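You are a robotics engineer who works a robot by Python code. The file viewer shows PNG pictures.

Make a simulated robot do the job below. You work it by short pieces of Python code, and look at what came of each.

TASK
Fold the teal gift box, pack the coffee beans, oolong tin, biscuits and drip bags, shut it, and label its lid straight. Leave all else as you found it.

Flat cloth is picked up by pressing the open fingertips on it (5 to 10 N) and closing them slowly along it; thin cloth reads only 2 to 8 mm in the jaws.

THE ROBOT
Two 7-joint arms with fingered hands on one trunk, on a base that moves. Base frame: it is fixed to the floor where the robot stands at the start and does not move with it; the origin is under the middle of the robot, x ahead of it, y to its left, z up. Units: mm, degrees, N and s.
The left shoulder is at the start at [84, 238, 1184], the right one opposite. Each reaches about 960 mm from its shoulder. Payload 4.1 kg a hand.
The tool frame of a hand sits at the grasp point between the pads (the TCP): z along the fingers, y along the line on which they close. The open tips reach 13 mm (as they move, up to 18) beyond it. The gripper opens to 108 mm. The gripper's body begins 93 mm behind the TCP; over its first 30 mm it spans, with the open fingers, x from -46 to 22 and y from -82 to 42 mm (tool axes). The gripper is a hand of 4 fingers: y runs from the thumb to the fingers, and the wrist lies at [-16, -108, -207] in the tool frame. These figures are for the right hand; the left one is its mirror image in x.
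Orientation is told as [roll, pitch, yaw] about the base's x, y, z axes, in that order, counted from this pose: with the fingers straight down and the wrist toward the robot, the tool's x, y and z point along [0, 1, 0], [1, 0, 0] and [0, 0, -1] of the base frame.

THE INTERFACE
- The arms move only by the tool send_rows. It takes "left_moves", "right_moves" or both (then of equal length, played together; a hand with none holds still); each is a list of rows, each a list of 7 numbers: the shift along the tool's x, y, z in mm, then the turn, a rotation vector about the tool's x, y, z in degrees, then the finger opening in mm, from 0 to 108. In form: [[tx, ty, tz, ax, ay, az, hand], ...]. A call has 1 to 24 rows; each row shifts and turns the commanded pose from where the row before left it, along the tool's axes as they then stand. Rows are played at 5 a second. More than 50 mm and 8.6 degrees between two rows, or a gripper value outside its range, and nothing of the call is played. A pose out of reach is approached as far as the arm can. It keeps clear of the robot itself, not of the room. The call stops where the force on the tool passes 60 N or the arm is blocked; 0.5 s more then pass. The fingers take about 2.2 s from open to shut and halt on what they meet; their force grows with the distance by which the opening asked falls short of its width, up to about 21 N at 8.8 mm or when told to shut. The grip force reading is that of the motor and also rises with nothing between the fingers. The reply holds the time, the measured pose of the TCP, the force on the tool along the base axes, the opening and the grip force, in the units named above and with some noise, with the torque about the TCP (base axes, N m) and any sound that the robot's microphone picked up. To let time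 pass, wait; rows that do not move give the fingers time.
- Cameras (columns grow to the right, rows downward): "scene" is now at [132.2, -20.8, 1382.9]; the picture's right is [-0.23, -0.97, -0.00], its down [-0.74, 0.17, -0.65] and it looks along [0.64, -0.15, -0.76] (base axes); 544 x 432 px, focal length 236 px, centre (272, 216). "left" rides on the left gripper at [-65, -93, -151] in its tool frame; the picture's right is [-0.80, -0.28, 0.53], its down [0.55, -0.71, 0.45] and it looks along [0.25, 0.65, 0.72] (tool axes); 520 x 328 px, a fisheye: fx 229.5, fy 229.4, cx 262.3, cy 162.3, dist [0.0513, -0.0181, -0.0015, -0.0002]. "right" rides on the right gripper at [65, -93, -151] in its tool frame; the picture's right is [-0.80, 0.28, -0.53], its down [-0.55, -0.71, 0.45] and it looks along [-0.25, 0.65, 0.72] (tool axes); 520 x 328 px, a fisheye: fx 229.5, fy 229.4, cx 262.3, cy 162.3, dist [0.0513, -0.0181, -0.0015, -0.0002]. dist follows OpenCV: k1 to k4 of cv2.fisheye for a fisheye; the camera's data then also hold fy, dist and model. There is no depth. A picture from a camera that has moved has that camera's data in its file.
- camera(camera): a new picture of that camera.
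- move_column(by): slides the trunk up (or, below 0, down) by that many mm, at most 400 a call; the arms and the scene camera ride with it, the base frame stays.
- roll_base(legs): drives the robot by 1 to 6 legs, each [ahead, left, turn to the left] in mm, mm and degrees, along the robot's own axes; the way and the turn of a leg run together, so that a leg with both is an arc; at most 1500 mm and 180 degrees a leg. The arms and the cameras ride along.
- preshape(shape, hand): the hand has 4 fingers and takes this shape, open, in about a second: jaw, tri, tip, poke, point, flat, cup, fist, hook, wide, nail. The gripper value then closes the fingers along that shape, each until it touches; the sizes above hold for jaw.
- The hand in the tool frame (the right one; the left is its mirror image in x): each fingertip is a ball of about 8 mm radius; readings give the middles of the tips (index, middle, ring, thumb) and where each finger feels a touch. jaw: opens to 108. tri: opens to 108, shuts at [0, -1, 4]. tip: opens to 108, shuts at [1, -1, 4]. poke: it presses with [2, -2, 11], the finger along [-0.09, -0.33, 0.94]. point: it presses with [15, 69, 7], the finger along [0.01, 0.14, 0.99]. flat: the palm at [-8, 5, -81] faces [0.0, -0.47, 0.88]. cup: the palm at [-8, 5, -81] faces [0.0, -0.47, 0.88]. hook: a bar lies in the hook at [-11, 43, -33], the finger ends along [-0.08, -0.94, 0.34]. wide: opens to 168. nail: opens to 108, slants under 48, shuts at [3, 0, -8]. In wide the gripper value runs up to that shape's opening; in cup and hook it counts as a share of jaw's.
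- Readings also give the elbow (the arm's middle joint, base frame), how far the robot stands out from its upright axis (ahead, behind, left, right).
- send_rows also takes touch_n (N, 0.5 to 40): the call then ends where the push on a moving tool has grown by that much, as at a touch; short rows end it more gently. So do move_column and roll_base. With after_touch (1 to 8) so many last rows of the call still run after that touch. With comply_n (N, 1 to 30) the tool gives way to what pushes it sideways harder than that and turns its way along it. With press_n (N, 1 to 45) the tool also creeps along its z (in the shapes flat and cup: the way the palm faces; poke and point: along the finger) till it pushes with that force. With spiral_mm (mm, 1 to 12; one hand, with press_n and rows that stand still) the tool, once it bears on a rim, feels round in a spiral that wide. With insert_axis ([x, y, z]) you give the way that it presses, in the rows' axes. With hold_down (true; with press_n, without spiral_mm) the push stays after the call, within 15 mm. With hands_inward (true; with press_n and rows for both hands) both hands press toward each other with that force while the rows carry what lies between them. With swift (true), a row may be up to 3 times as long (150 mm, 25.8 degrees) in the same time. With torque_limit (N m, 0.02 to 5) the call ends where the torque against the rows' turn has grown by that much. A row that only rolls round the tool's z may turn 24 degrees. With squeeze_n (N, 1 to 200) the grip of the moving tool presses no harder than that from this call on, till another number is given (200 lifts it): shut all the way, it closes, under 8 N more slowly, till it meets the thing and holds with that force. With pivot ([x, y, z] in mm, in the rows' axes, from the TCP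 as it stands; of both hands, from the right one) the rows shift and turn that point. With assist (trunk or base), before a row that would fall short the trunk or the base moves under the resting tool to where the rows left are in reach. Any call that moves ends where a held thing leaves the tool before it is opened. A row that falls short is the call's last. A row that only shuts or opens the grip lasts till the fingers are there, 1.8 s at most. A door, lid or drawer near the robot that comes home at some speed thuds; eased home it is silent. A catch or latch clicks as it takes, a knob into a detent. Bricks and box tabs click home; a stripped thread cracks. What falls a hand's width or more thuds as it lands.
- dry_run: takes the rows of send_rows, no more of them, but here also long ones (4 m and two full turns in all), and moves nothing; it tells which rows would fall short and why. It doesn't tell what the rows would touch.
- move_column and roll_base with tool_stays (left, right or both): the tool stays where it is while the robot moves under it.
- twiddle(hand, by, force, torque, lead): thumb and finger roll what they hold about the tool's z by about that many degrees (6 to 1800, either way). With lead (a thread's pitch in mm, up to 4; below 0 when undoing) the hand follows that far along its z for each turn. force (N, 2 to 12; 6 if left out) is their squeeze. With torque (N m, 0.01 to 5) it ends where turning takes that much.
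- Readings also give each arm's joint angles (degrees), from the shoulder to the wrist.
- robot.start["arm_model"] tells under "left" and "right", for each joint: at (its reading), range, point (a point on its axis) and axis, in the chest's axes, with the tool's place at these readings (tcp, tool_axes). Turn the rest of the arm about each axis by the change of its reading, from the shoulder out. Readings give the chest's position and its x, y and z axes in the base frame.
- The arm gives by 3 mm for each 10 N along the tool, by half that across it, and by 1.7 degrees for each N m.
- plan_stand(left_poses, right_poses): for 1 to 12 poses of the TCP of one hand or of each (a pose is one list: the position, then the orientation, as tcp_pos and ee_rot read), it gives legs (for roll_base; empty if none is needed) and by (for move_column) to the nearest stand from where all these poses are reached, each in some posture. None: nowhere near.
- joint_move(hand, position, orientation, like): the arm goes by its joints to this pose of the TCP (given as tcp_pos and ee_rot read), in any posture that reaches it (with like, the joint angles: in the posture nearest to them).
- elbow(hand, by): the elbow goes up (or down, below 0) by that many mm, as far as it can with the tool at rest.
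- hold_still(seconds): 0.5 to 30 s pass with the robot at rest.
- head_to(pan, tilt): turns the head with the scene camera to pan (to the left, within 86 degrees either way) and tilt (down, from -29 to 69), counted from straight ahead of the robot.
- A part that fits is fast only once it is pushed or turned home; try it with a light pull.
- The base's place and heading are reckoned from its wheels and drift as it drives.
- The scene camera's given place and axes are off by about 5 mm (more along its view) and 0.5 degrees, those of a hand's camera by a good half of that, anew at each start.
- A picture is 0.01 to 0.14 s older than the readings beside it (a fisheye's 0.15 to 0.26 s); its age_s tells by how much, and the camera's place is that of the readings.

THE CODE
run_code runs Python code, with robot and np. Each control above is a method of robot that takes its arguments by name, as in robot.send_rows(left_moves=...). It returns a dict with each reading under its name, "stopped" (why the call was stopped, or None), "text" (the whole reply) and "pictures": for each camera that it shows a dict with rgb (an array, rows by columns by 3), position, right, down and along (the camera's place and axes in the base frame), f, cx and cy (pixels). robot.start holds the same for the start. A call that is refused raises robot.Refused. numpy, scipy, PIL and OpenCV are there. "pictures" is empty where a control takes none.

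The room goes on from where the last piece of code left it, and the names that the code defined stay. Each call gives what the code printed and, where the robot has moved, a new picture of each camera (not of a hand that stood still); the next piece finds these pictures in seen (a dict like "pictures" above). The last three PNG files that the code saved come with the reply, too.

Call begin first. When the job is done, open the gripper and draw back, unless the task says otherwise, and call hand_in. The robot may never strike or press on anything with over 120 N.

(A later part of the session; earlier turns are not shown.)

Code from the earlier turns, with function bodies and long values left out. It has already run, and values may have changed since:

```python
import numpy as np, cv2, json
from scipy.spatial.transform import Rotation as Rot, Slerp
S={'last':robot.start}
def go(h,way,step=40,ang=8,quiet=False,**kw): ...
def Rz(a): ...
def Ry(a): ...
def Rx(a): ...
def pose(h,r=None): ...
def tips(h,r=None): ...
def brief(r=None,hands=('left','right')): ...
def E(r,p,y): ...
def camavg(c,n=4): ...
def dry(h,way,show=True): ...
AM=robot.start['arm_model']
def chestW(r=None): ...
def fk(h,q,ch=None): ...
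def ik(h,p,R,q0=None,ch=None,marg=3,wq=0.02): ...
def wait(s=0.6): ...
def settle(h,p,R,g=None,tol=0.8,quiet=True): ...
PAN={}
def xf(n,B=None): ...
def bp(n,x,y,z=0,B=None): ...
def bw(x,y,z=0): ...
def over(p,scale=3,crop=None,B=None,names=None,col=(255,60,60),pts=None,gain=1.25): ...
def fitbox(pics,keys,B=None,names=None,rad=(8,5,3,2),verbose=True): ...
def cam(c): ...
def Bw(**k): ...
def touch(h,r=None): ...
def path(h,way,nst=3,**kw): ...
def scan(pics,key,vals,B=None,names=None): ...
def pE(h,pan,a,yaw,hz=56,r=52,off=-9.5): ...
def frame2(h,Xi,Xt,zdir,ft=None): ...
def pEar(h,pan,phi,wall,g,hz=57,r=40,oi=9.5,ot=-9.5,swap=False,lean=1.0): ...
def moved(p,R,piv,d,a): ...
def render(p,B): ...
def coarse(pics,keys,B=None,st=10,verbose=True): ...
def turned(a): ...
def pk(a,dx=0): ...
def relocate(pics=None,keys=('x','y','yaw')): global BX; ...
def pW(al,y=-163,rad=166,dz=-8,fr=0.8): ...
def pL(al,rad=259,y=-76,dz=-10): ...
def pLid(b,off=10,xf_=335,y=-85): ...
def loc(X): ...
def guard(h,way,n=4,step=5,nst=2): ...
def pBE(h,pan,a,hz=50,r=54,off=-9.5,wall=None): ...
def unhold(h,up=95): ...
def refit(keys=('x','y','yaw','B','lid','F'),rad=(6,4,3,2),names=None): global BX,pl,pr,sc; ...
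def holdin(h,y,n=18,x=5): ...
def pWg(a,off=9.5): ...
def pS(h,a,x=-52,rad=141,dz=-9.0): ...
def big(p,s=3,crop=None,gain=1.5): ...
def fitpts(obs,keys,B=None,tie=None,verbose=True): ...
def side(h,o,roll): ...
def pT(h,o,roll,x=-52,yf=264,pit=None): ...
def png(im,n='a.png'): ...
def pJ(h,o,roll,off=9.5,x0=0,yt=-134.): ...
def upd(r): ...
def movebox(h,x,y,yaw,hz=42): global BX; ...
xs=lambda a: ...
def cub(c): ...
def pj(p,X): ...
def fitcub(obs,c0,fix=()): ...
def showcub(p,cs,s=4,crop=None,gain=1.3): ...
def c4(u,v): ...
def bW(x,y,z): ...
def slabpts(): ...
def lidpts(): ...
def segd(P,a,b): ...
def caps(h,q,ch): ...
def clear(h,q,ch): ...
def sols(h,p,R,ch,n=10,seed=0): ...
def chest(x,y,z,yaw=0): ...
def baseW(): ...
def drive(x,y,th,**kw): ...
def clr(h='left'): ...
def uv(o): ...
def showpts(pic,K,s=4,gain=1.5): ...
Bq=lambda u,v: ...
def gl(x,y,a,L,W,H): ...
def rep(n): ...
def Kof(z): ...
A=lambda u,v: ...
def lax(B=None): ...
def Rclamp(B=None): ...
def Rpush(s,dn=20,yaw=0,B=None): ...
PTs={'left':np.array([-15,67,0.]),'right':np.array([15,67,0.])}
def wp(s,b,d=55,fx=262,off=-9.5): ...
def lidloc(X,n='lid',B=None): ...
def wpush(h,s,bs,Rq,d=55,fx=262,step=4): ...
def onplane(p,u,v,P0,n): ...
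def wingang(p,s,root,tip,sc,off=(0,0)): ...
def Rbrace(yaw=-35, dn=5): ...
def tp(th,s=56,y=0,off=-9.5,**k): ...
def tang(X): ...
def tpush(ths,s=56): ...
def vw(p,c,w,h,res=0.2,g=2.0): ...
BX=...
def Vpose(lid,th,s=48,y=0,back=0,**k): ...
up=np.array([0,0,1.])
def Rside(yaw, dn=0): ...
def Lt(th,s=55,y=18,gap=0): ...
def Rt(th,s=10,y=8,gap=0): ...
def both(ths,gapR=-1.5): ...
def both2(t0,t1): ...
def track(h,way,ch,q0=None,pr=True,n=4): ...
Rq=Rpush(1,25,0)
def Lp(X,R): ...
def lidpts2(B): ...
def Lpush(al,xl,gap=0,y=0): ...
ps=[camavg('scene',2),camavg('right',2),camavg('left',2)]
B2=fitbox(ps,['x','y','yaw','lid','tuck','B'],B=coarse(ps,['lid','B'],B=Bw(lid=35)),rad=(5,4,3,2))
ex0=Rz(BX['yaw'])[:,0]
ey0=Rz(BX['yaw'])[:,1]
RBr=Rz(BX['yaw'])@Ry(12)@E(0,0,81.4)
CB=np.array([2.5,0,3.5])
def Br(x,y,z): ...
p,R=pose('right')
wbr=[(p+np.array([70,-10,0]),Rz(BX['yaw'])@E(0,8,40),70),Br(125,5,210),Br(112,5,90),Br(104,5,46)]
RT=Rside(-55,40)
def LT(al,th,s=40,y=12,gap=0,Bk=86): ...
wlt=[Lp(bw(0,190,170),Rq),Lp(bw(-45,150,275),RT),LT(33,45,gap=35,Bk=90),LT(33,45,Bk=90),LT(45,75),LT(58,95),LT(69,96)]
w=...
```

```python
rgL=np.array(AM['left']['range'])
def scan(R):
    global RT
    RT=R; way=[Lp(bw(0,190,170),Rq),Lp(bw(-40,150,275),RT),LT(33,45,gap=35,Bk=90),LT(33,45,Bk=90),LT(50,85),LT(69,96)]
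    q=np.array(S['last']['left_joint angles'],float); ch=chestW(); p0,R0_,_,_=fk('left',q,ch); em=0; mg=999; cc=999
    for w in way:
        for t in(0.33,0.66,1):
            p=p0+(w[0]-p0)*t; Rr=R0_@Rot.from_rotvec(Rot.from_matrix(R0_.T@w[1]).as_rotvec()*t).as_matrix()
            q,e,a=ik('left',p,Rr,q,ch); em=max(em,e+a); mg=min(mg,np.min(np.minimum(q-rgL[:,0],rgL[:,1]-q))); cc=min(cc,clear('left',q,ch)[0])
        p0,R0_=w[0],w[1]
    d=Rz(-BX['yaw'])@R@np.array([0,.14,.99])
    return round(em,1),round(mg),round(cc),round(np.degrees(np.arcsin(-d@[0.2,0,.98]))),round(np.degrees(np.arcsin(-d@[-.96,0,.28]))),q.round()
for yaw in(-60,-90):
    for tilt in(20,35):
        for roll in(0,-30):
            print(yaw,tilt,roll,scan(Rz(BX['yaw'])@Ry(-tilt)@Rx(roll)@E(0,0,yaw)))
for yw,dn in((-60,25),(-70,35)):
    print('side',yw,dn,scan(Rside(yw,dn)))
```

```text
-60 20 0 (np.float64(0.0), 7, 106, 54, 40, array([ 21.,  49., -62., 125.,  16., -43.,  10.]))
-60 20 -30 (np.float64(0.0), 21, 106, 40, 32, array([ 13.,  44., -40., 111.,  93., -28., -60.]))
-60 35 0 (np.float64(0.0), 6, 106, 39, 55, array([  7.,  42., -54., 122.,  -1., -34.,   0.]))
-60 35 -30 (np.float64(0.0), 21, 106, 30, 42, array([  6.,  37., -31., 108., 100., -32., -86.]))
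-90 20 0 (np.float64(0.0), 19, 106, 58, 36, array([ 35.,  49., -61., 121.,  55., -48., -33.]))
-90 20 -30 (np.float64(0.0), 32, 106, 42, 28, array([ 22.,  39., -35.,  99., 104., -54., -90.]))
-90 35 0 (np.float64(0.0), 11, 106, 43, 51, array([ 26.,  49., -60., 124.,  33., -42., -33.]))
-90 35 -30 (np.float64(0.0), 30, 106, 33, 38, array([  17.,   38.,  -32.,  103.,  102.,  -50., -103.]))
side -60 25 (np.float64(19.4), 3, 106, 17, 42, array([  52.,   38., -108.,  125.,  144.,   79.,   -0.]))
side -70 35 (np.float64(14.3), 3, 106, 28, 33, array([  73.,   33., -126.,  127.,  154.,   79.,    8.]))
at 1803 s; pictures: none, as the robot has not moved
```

```python
RT=Rz(BX['yaw'])@Ry(-28)@Rx(-15)@E(0,0,-90)
wlt=[Lp(bw(0,190,170),Rq),Lp(bw(-40,170,285),RT),LT(33,45,gap=45,Bk=90),LT(33,45,gap=20,Bk=90)]
dry('left',wlt+[LT(45,75),LT(58,95),LT(69,96)])
go('right',wbr[:2],step=20,ang=6,quiet=True); settle('right',*wbr[1][:2])
guard('right',wbr[2:],n=3,step=10); settle('right',*wbr[3][:2]); print([loc(t) for t in tips('right')])
go('left',wlt[:3],step=20,ang=6,quiet=True); settle('left',*wlt[2][:2]); clr('left')
guard('left',wlt[3:],n=2,step=8); brief()
ps=[camavg('scene',2),camavg('right',2),camavg('left',2)]
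B2=fitbox(ps,['x','y','yaw','lid','tuck','B'],rad=(4,3,2))
png(over(ps[2],3,None,BX,names=['lid','tuck','wL','wR','F'],gain=1.6),'c.png');png(over(ps[1],3,None,BX,names=['lid','tuck','B'],gain=1.6),'b.png')
```

```text
every row is in reach
left fingertips at the last pose, as now bent (base frame): [[463.0, -373.0, 874.0], [452.0, -286.0, 922.0], [463.0, -280.0, 934.0], [451.0, -336.0, 893.0]]
[array([104.3,  47.2,  46.2]), array([122.8,  45.4,  41.1]), array([139.6,  43.2,  40.8]), array([105.1, -38.4,  46.5])]
   clear card/lid/wall [233.  92. 473.] q [37.3, 51.8, -37.6, 123.8, 82.3, -51.1, -50.3] elbow [ 125.  -21. 1129.]
t 1829.1 stopped None
  left [ 388.5 -441.2 1017.3] [  28.8  -13.1 -104.8] F [0.3 0.2 0.7] w 0.2 gf 0.1 point elb [ 111.  -25. 1119.]
  right [ 501.  -530.3  830.8] [11.8  1.7 73.7] F [-0.6 -0.   0.7] w 69.8 gf 0.0 jaw elb [ 242. -811. 1142.]
{'x': 393.8, 'y': -519.9, 'yaw': -7.7, 'lid': 35.3, 'tuck': 44.7, 'B': 88.1} n 673 med 0.49
at 1829 s; pictures: scene, right, left, c.png, b.png
```

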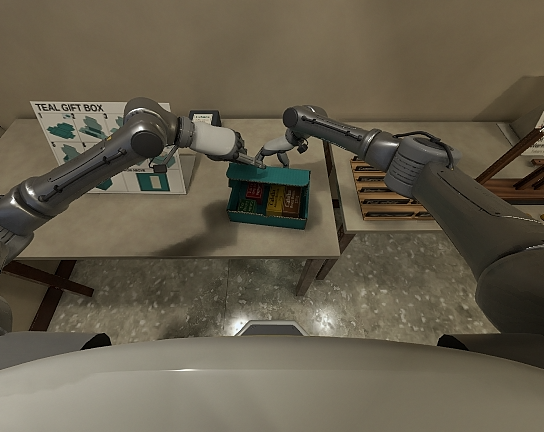

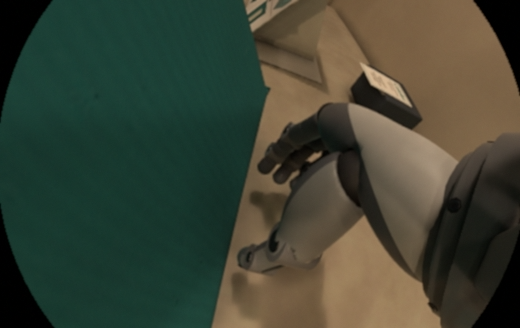

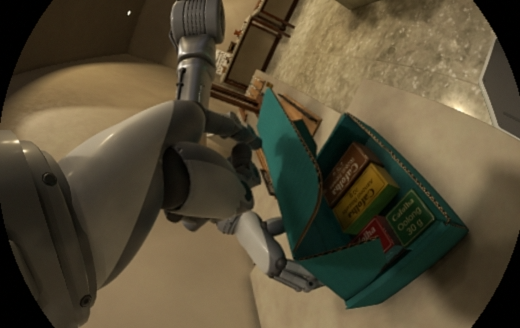

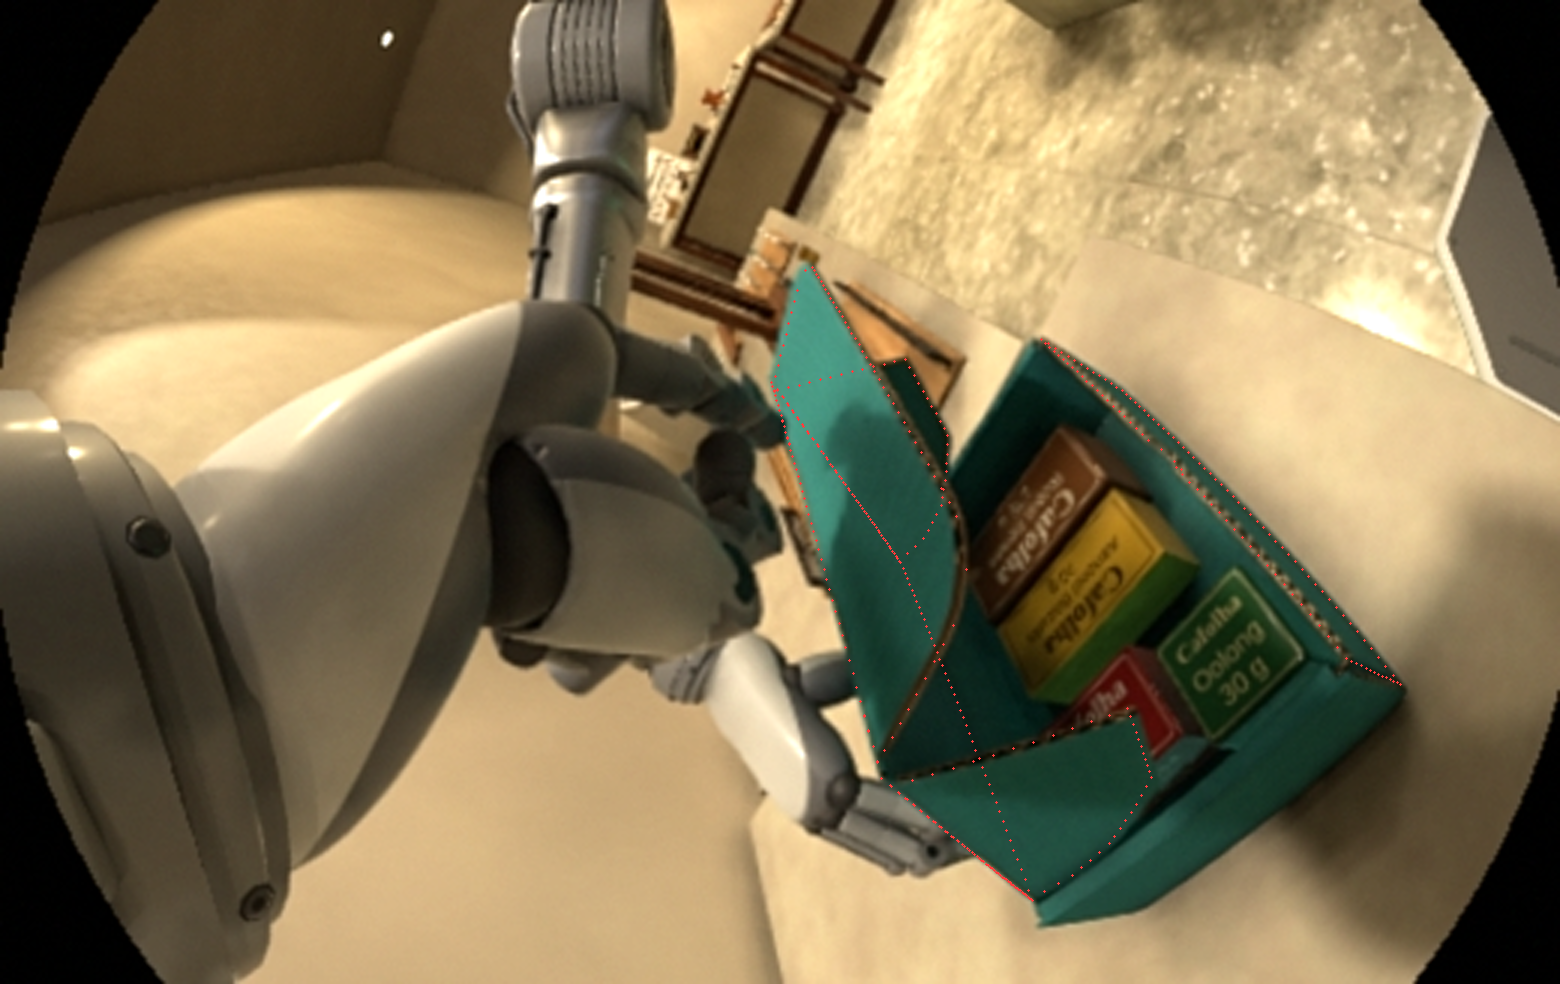

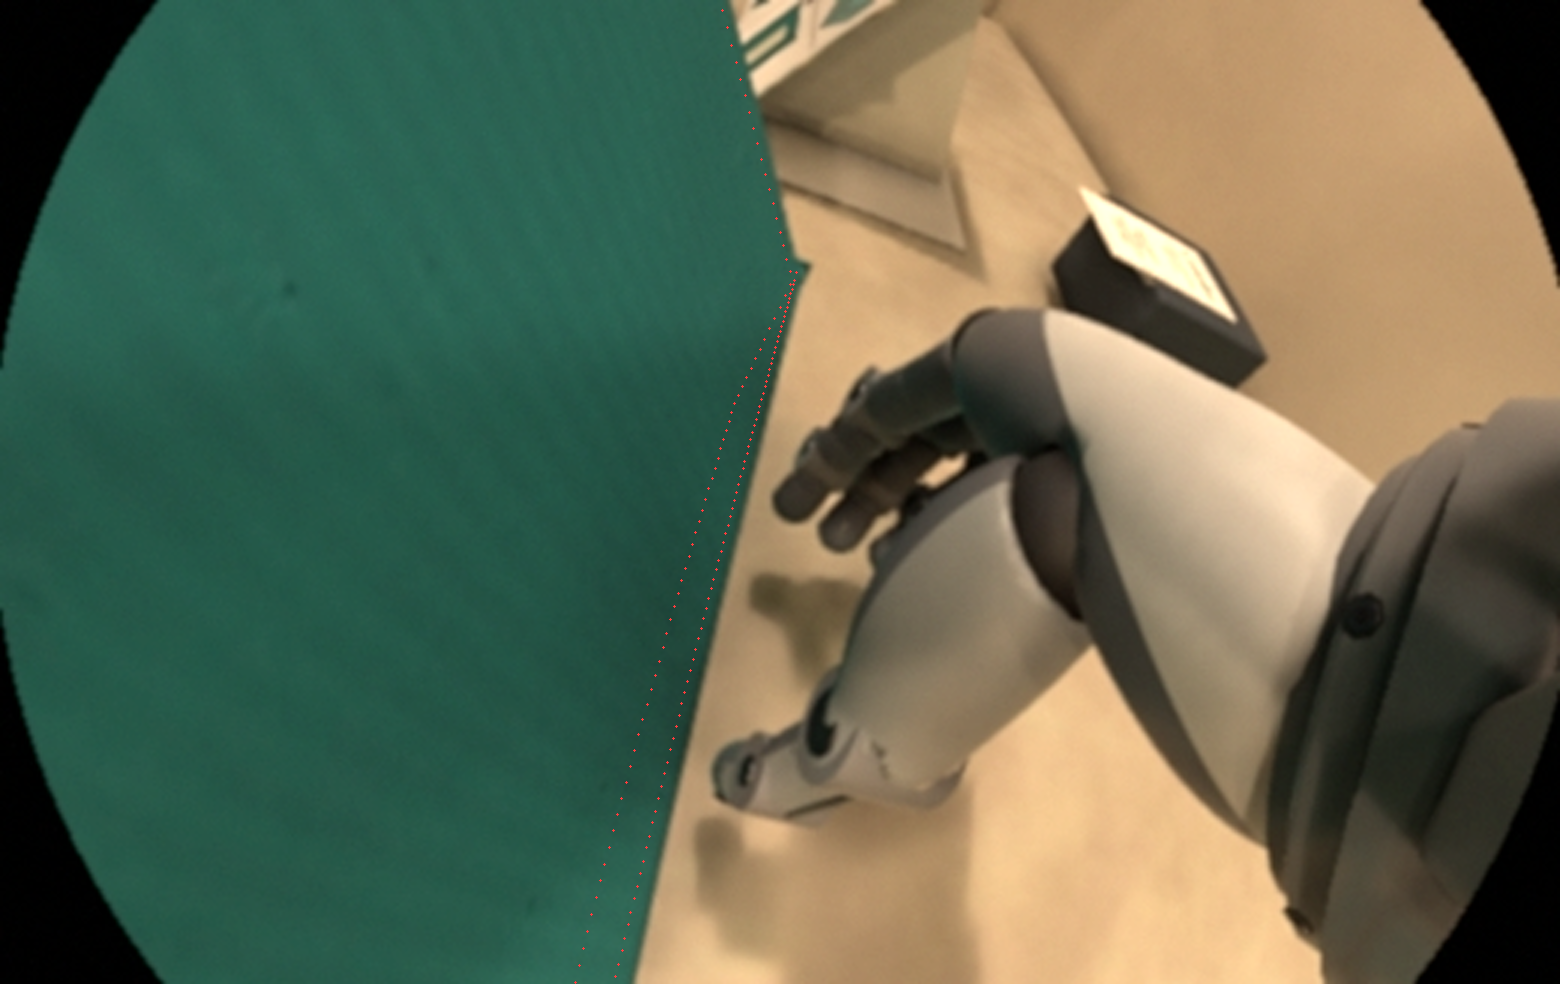

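```python
guard('right',[Br(94,5,46)],n=2,step=3); print([loc(t) for t in tips('right')],touch('right'))
r=path('left',[LT(33,45,Bk=90,s=43),LT(35,57,Bk=89,s=43),LT(39,68,Bk=88,s=43),LT(45,78,Bk=87,s=43)],step=3.5,nst=3); brief()
def look(B0,keys=('lid','tuck','B','x'),cs=('lid','tuck')):
    global ps,B2
    ps=[camavg('scene',2),camavg('left',2),cam('right')]
    B2=fitbox(ps,list(keys),B=coarse(ps[:2],list(cs),B=B0,st=6),rad=(5,4,3,2))
    a=B2['B']+B2['lid']-90; tp_=loc(bp('tuck',381,0,-1.5,B2))-[ (np.array([B2['x'],B2['y'],0])-[BX['x'],BX['y'],0])@ex0,0,0]
    print('alpha',round(a,1),'tuck tip outer (box)',tp_.round(1),'finger on tuck',lidloc(tips('left')[0],'tuck',B2))
    png(over(ps[1],4,(200,20,520,328),B2,names=['lid','tuck','F'],gain=1.6),'c.png')
look(Bw(lid=48,B=87,tuck=78))
```

```text
[array([93.9, 46.9, 45.6]), array([112.5,  45.1,  40.3]), array([129.2,  42.8,  39.8]), array([ 94.7, -38.8,  46.1])] None
t 1836.8 stopped None
  left [ 358.2 -439.2  941.5] [  28.8  -13.5 -105.5] F [-2.4  1.7  2.6] w 103.6 gf 0.1 point elb [  74.  -24. 1086.]
  right [ 490.5 -529.1  830.6] [12.3  2.  73.7] F [-0.3 -0.4  0. ] w 69.8 gf 0.1 jaw elb [ 240. -822. 1141.]
   > left_touch: [[-14.5, 65.4, 5.9], -, -, -]
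coarse {'lid': 50.3, 'tuck': 70.4}
{'lid': 47.1, 'tuck': 72.7, 'B': 89.8, 'x': 396.3} n 567 med 0.59
alpha 47.0 tuck tip outer (box) [-94.3   0.3 148.4] finger on tuck [351.   10.9  -7.3]
at 1837 s; pictures: scene, right, left, c.png
```

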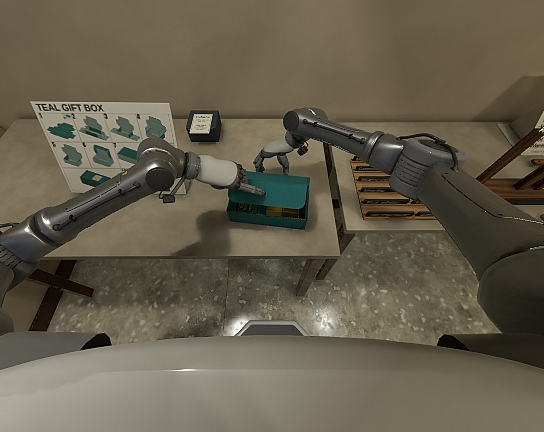

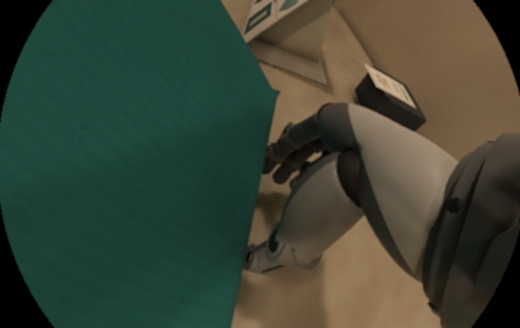

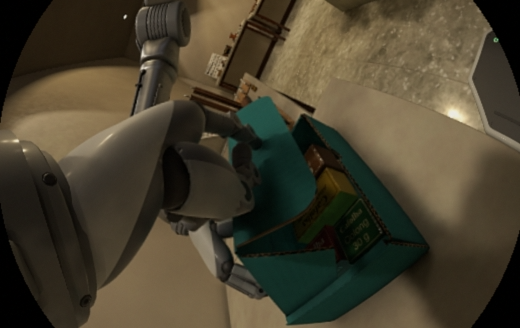

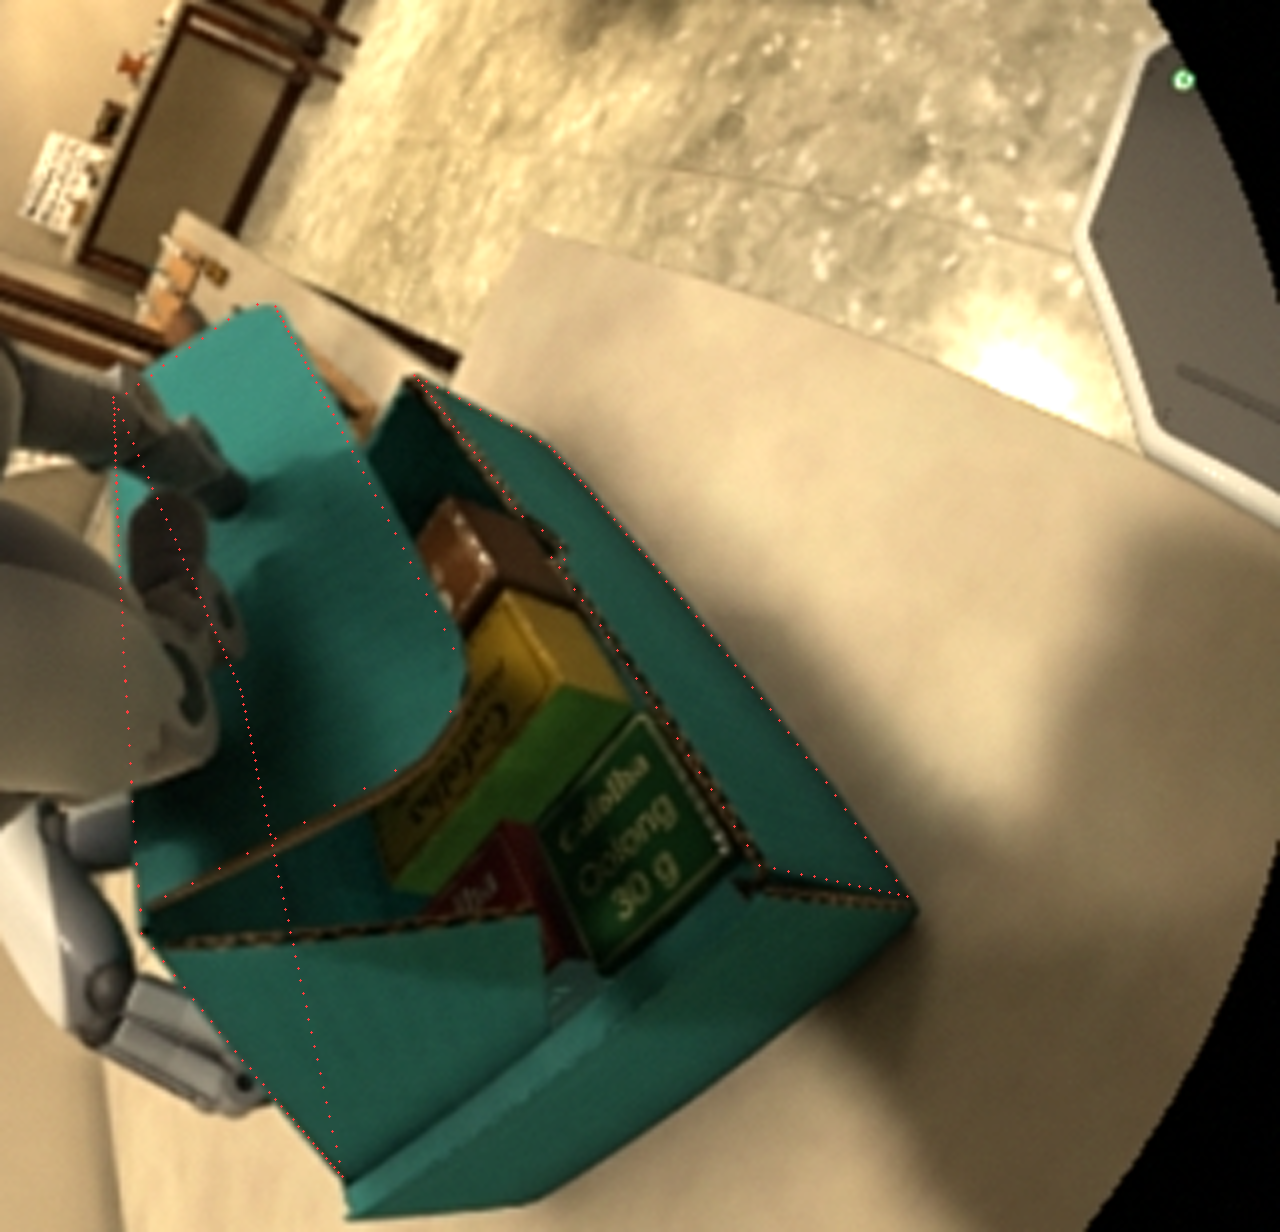

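```python
def stepL(states,s,B=89):
    p,R=pose('left'); p0=LT(*states[0],s=s,Bk=B)[0]
    return path('left',[(p+LT(*st,s=s,Bk=B)[0]-p0,R,108) for st in states[1:]],step=3,nst=3)
r=stepL([(47,72.7),(52,86),(57,97)],39); brief()
look(Bw(lid=58,B=88,tuck=94))
```

```text
t 1840.9 stopped None
  left [ 352.9 -437.1  900.9] [  28.9  -13.4 -105.8] F [-6.   0.7  4.4] w 103.6 gf 0.0 point elb [  65.  -29. 1073.]
  right [ 489.3 -529.6  828.4] [12.2  1.8 73.7] F [ 3.2 -1.8 -0.7] w 68.3 gf 0.1 jaw elb [ 240. -822. 1141.]
   > left_touch: [[-12.2, 66.1, 3.7], [9.9, 15.1, -31.0], -, -]
   > right_touch: [[14.6, 41.7, 5.3], -, -, [2.4, -44.3, 4.2]]
coarse {'lid': 61.8, 'tuck': 87.1}
{'lid': 61.8, 'tuck': 88.0, 'B': 88.5, 'x': 397.0} n 541 med 0.49
alpha 60.3 tuck tip outer (box) [-90.9   0.4  93.9] finger on tuck [345.4  12.2  -7.8]
at 1841 s; pictures: scene, left, c.png
```

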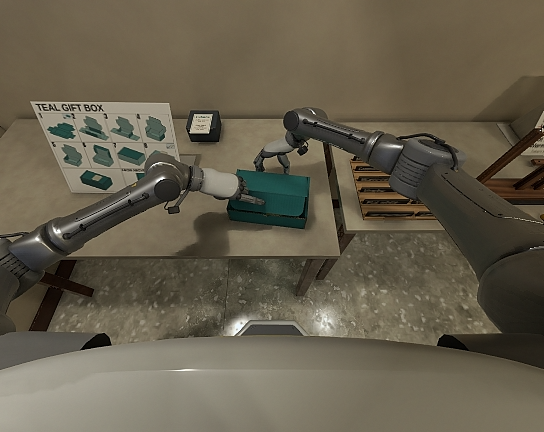

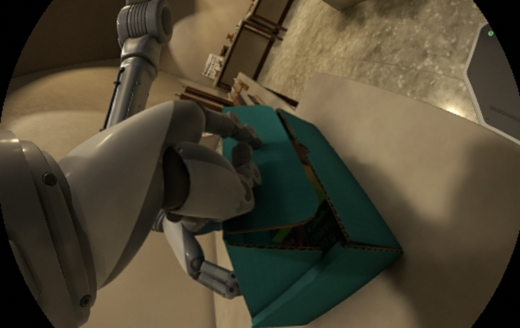

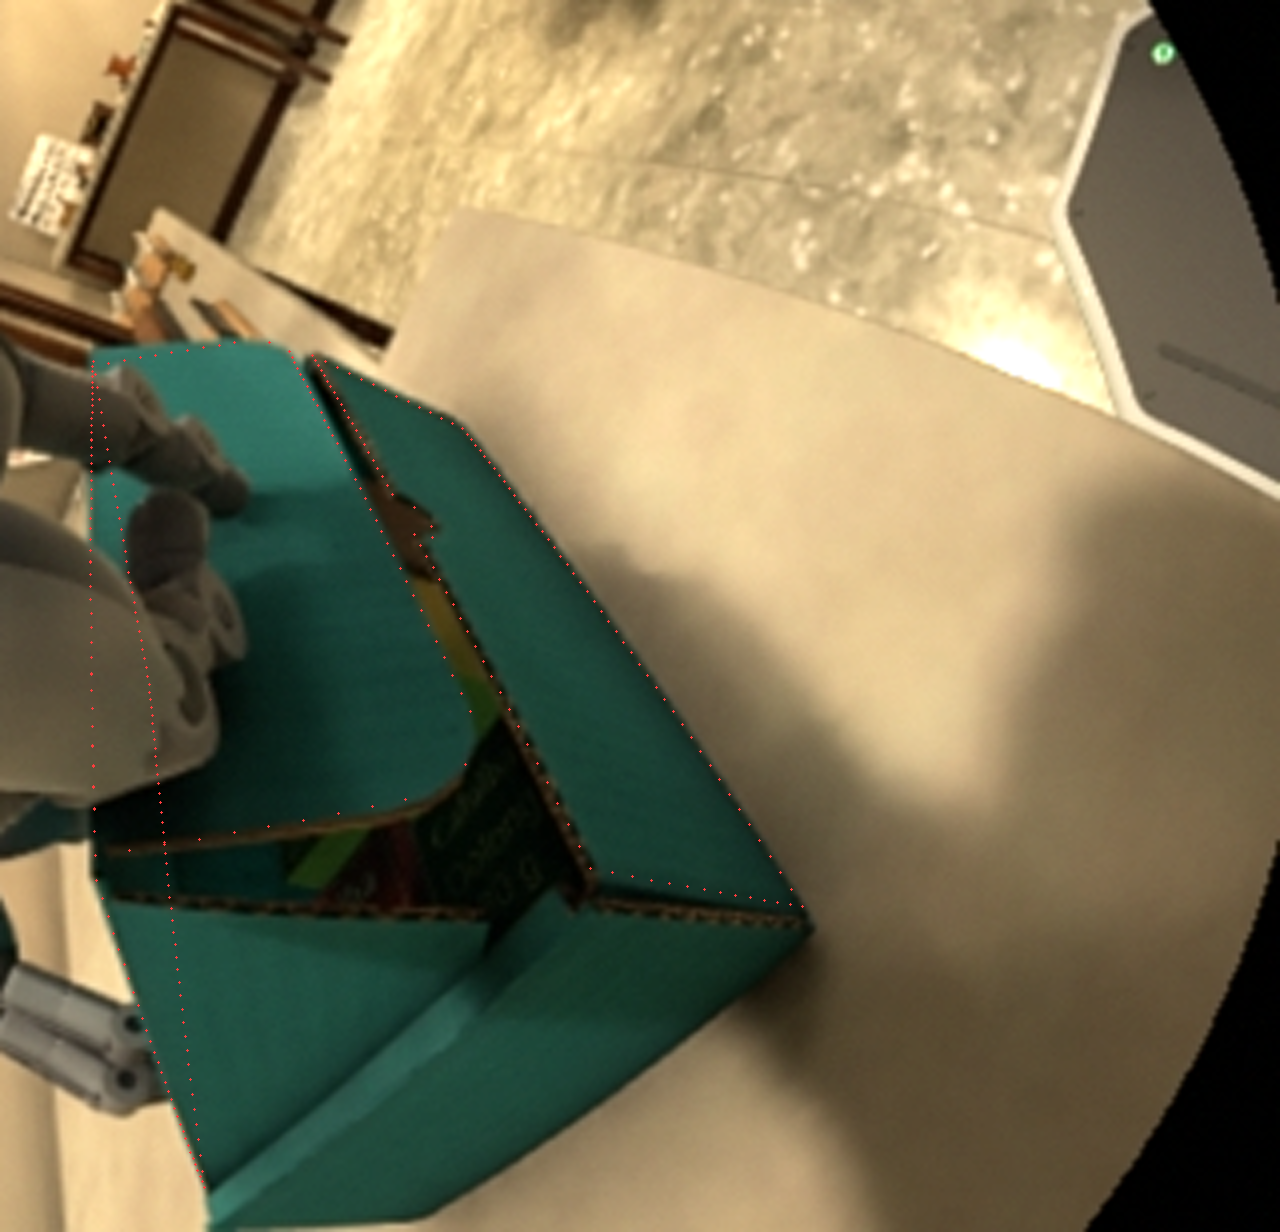

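```python
BX.update({k:B2[k] for k in('x',)})
p,R=pose('left'); tip=p+R@PTs['left']
dR=Rot.from_rotvec(-ey0*np.radians(14)).as_matrix()
d=LT(60.5,100,s=33,Bk=88.5)[0]-LT(60.3,88,s=33,Bk=88.5)[0]; print(d)
r=path('left',[(tip+d*0.3-dR@R@PTs['left'],dR@R,108),(tip+d-dR@R@PTs['left'],dR@R,108)],step=2,ang=2,nst=3); brief()
look(Bw(lid=62,B=88,tuck=98))
```

```text
[ 5.13 -0.71 -5.33]
t 1843.8 stopped None
  left [ 359.3 -439.3  901.1] [  42.8  -10.9 -108.7] F [-5.1  3.1  2.8] w 0.0 gf 0.1 point elb [  34.  -26. 1052.]
  right [ 491.5 -527.1  830.5] [12.2  1.8 73.7] F [5.  0.1 0.3] w 68.3 gf 0.6 jaw elb [ 237. -820. 1140.]
   > left_touch: [[-11.5, 66.7, 4.3], [9.0, 8.7, -33.3], -, -]
   > right_touch: [[14.5, 41.3, 6.2], -, -, [3.2, -40.6, 5.1]]
coarse {'lid': 62.6, 'tuck': 91.7}
{'lid': 61.2, 'tuck': 97.6, 'B': 89.4, 'x': 397.2} n 563 med 0.49
alpha 60.6 tuck tip outer (box) [-81.9   0.   87.7] finger on tuck [345.3   8.8  -5. ]
at 1844 s; pictures: scene, left, c.png
```

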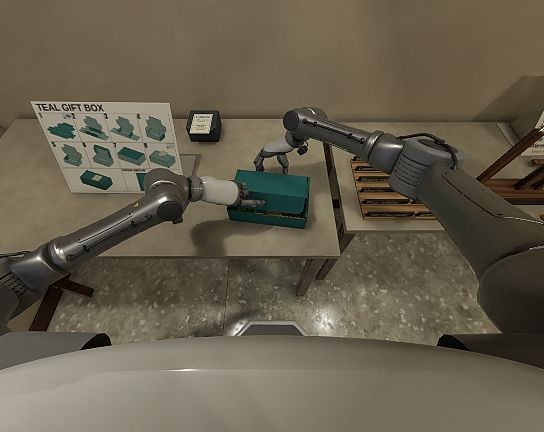

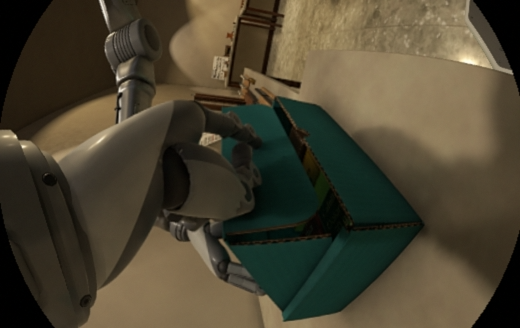

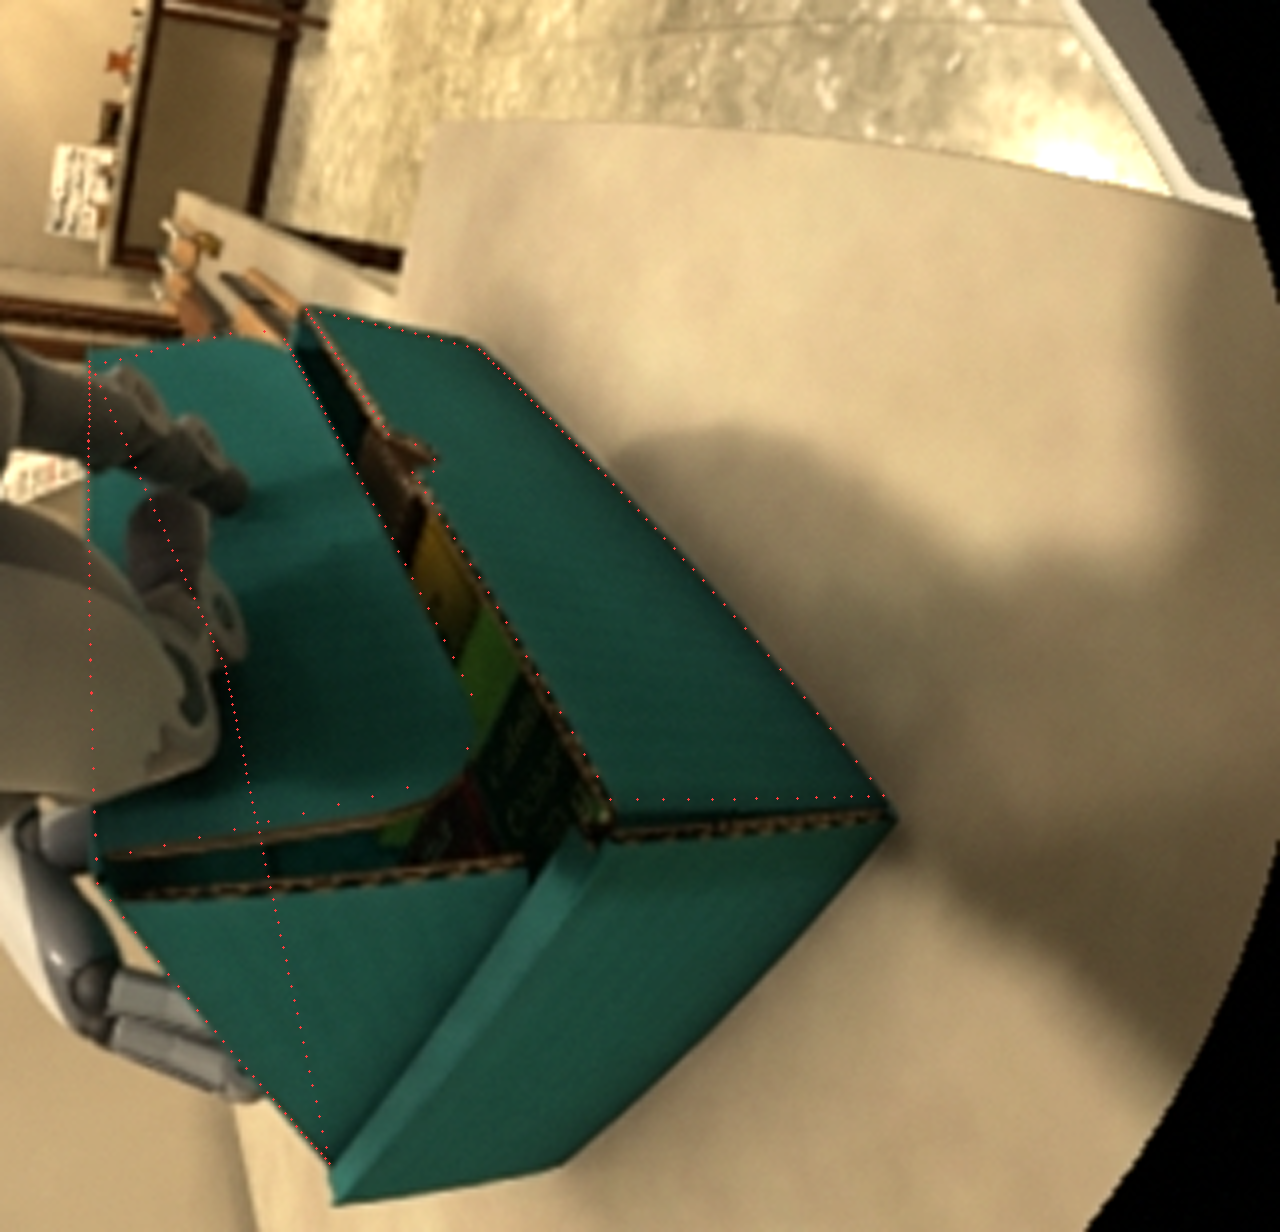

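```python
B3=fitbox(ps,['x','y','yaw','lid','tuck','B','F'],B=B2,rad=(3,2,2))
def tipinfo(B):
    R,t=xf('base',B); f=lambda X:(R.T@(X-t)).round(1)
    print('tuck tip',f(bp('tuck',381,0,-1.5,B)),'wall top inner',f(bp('F',-155,60,1.5,B)),'finger',lidloc(tips('left')[0],'tuck',B))
tipinfo(B3)
p,R=pose('left'); d=LT(66,100.5,s=33,Bk=89)[0]-LT(60.6,97.6,s=33,Bk=89)[0]; print(d)
r=guard('left',[(p+d,R,108)],n=4,step=1.5,nst=3); brief()
BX.update({k:B3[k] for k in('x','y','yaw')})
look(Bw(lid=66,B=89,tuck=99),keys=('x','y','yaw','lid','tuck','B')); tipinfo(B2)
png(big(ps[1],6,(230,60,440,260),gain=2),'b.png'); png(big(ps[0],8,(215,150,325,240),gain=1.7),'a.png')
```

```text
{'x': 397.5, 'y': -519.3, 'yaw': -7.9, 'lid': 61.2, 'tuck': 97.6, 'B': 89.5, 'F': 86.0} n 563 med 0.27
tuck tip [-82.2  -0.   87.2] wall top inner [-84.6  60.   73.9] finger [344.8   7.9  -4.9]
[ -2.49   0.34 -15.97]
STOP stopped in row 8 (left hand): the force on the tool changed by as much as was asked; the commanded pose now lies on the row's line, as far along as the tool got
t 1846.0 stopped stopped in row 8 (left hand): the force on the tool changed by as much as was asked; the commanded pose now lies on the row's line, as far along as the tool got
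  left [ 356.3 -437.8  893.2] [  42.8  -11.2 -109.2] F [-2.6  0.2  1.4] w 103.9 gf 0.1 point elb [  32.  -26. 1054.]
  right [ 492.1 -528.7  831.9] [12.2  1.8 73.7] F [ 3.3 -0.3  0.5] w 69.9 gf 0.3 jaw elb [ 242. -817. 1144.]
   > left_touch: [[-10.5, 65.5, 4.5], -, -, -]
   > right_touch: [[14.1, 41.2, 6.4], -, -, [2.8, -41.4, 5.6]]
coarse {'lid': 64.3, 'tuck': 94.2}
{'x': 399.3, 'y': -519.8, 'yaw': -8.4, 'lid': 63.0, 'tuck': 95.0, 'B': 90.4} n 559 med 0.45
alpha 63.4 tuck tip outer (box) [-86.7   0.5  80.7] finger on tuck [345.6   9.7  -5.6]
tuck tip [-86.7  -0.   80.7] wall top inner [-82.7  60.   74. ] finger [345.6   9.7  -5.6]
at 1846 s; pictures: scene, left, c.png, b.png, a.png
```

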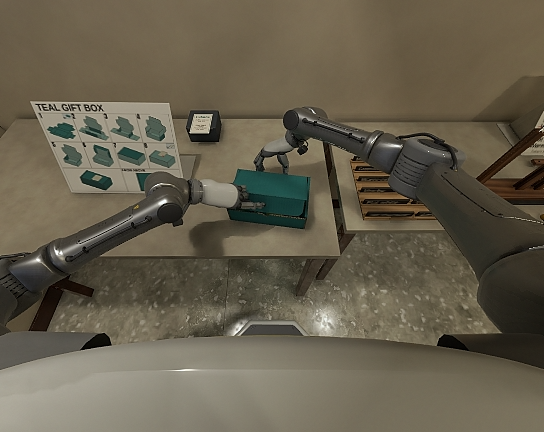

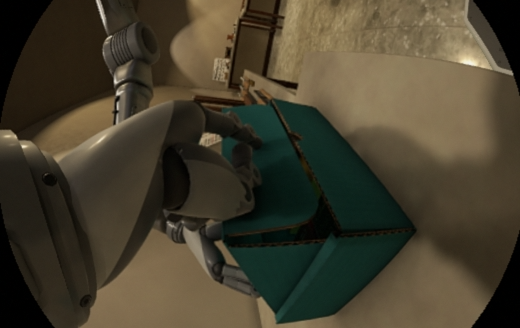

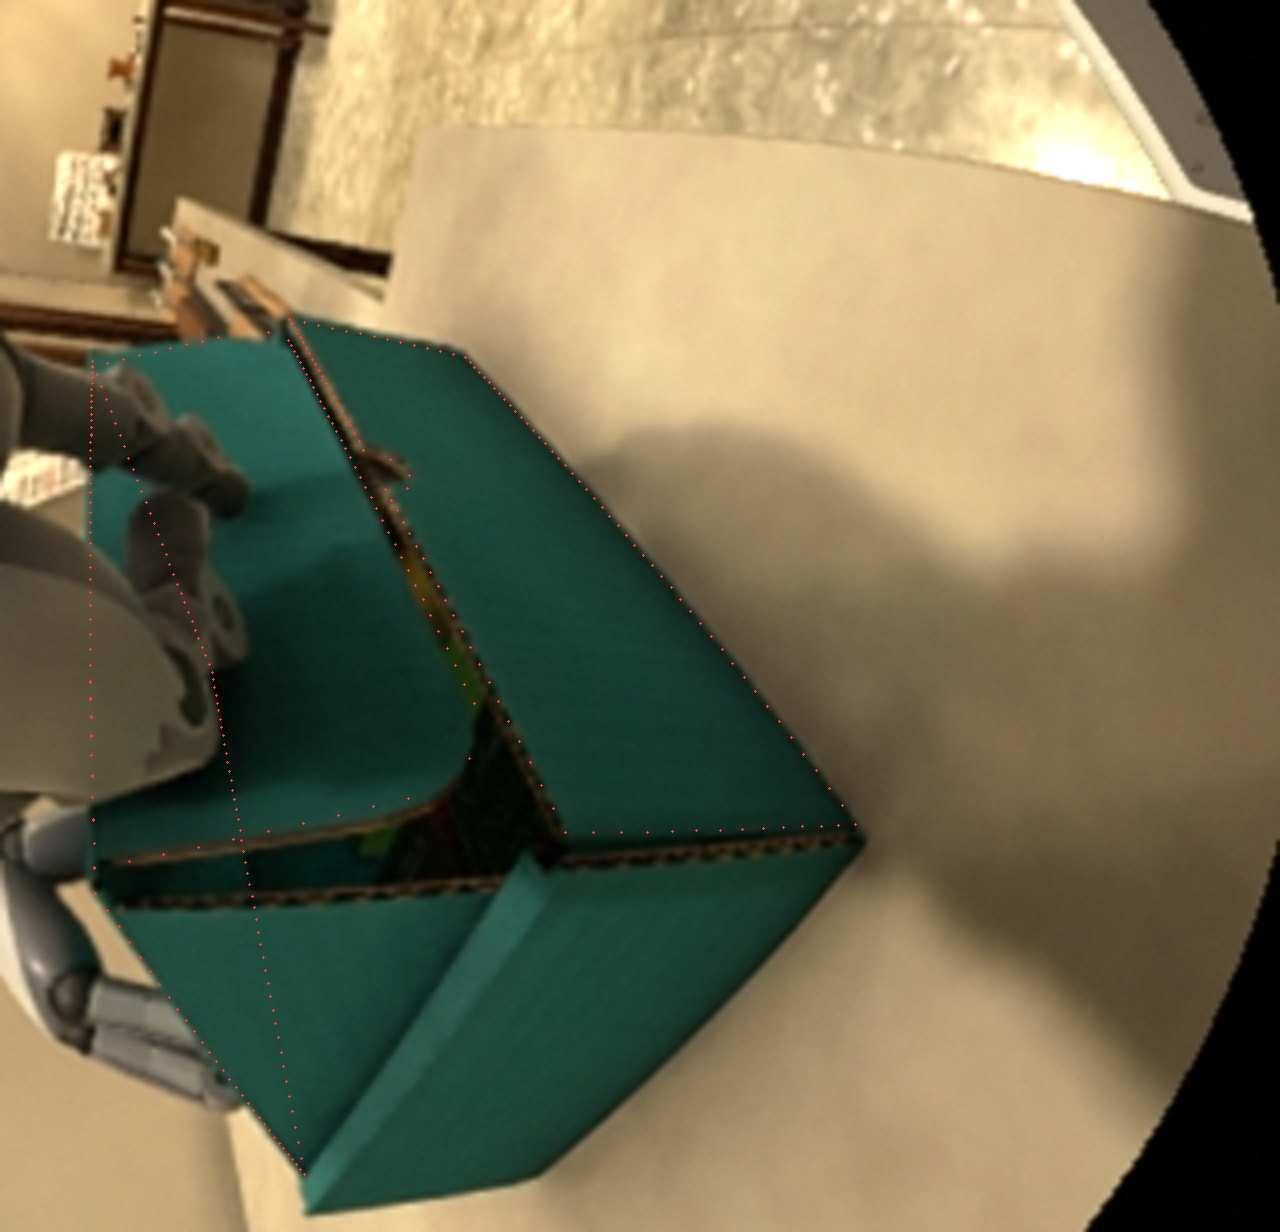

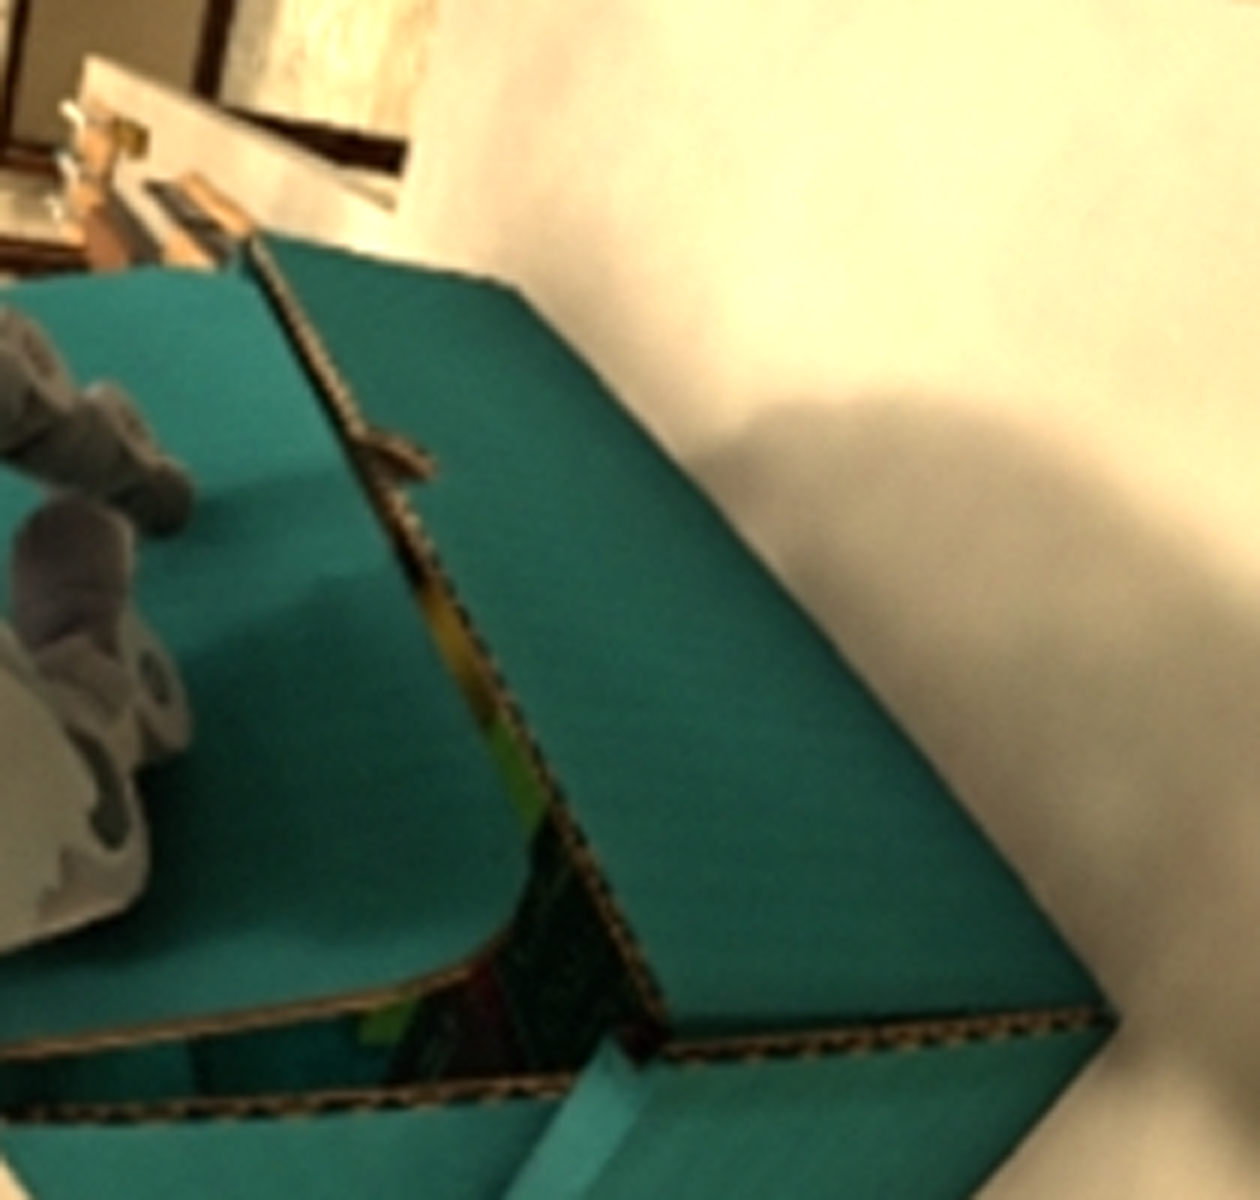

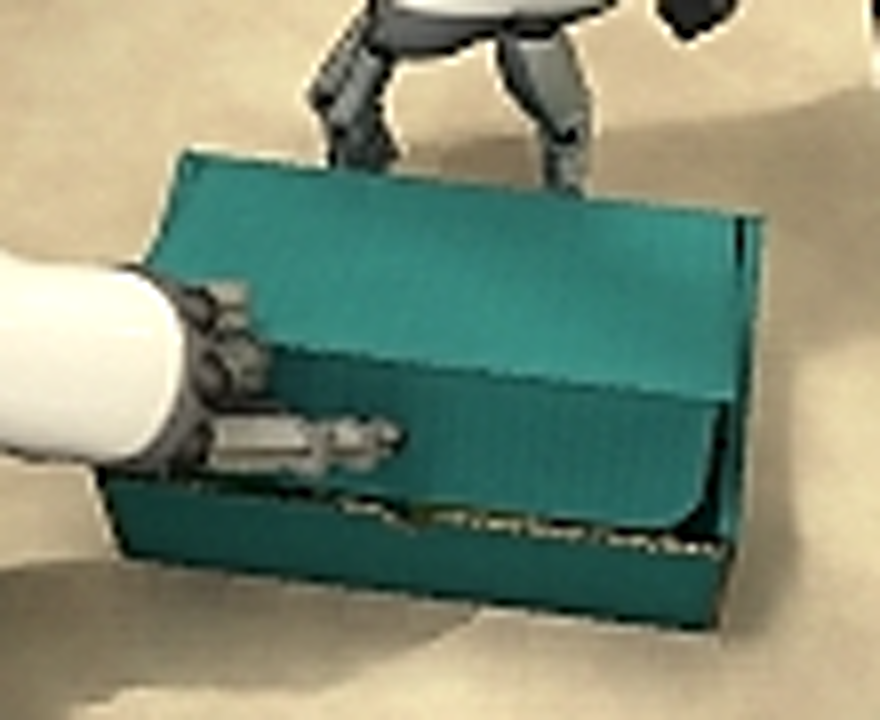

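```python
BX['F']=86.5
p,R=pose('left'); r=path('left',[(p+ex0*4.5-up*1.5,R,108)],step=1.5,nst=3); brief()
look(Bw(lid=63,B=89,tuck=99),keys=('x','y','yaw','lid','tuck','B')); tipinfo(B2)
png(big(ps[1],6,(230,60,440,260),gain=2),'b.png'); png(big(ps[0],8,(215,150,325,240),gain=1.7),'a.png')
```

```text
t 1847.5 stopped None
  left [ 358.1 -439.1  892. ] [  43.   -11.4 -109.4] F [-8.3  3.2  4.2] w 103.9 gf 0.1 point elb [  35.  -23. 1056.]
  right [ 492.3 -529.6  830.7] [12.2  1.8 73.6] F [ 4.5 -0.3 -0.2] w 70.2 gf 0.1 jaw elb [ 242. -817. 1144.]
   > left_touch: [[-12.3, 66.2, 4.3], [11.9, 15.7, -29.9], -, -]
   > right_touch: [[13.2, 41.3, 6.7], -, -, [2.9, -41.4, 4.6]]
coarse {'lid': 64.0, 'tuck': 94.8}
{'x': 400.2, 'y': -520.8, 'yaw': -8.5, 'lid': 63.2, 'tuck': 95.4, 'B': 90.2} n 564 med 0.47
alpha 63.4 tuck tip outer (box) [-85.9  -0.2  80.6] finger on tuck [347.4   8.2  -6. ]
tuck tip [-85.9  -0.   80.6] wall top inner [-84.  60.  74.] finger [347.4   8.2  -6. ]
at 1848 s; pictures: scene, left, c.png, b.png, a.png
```

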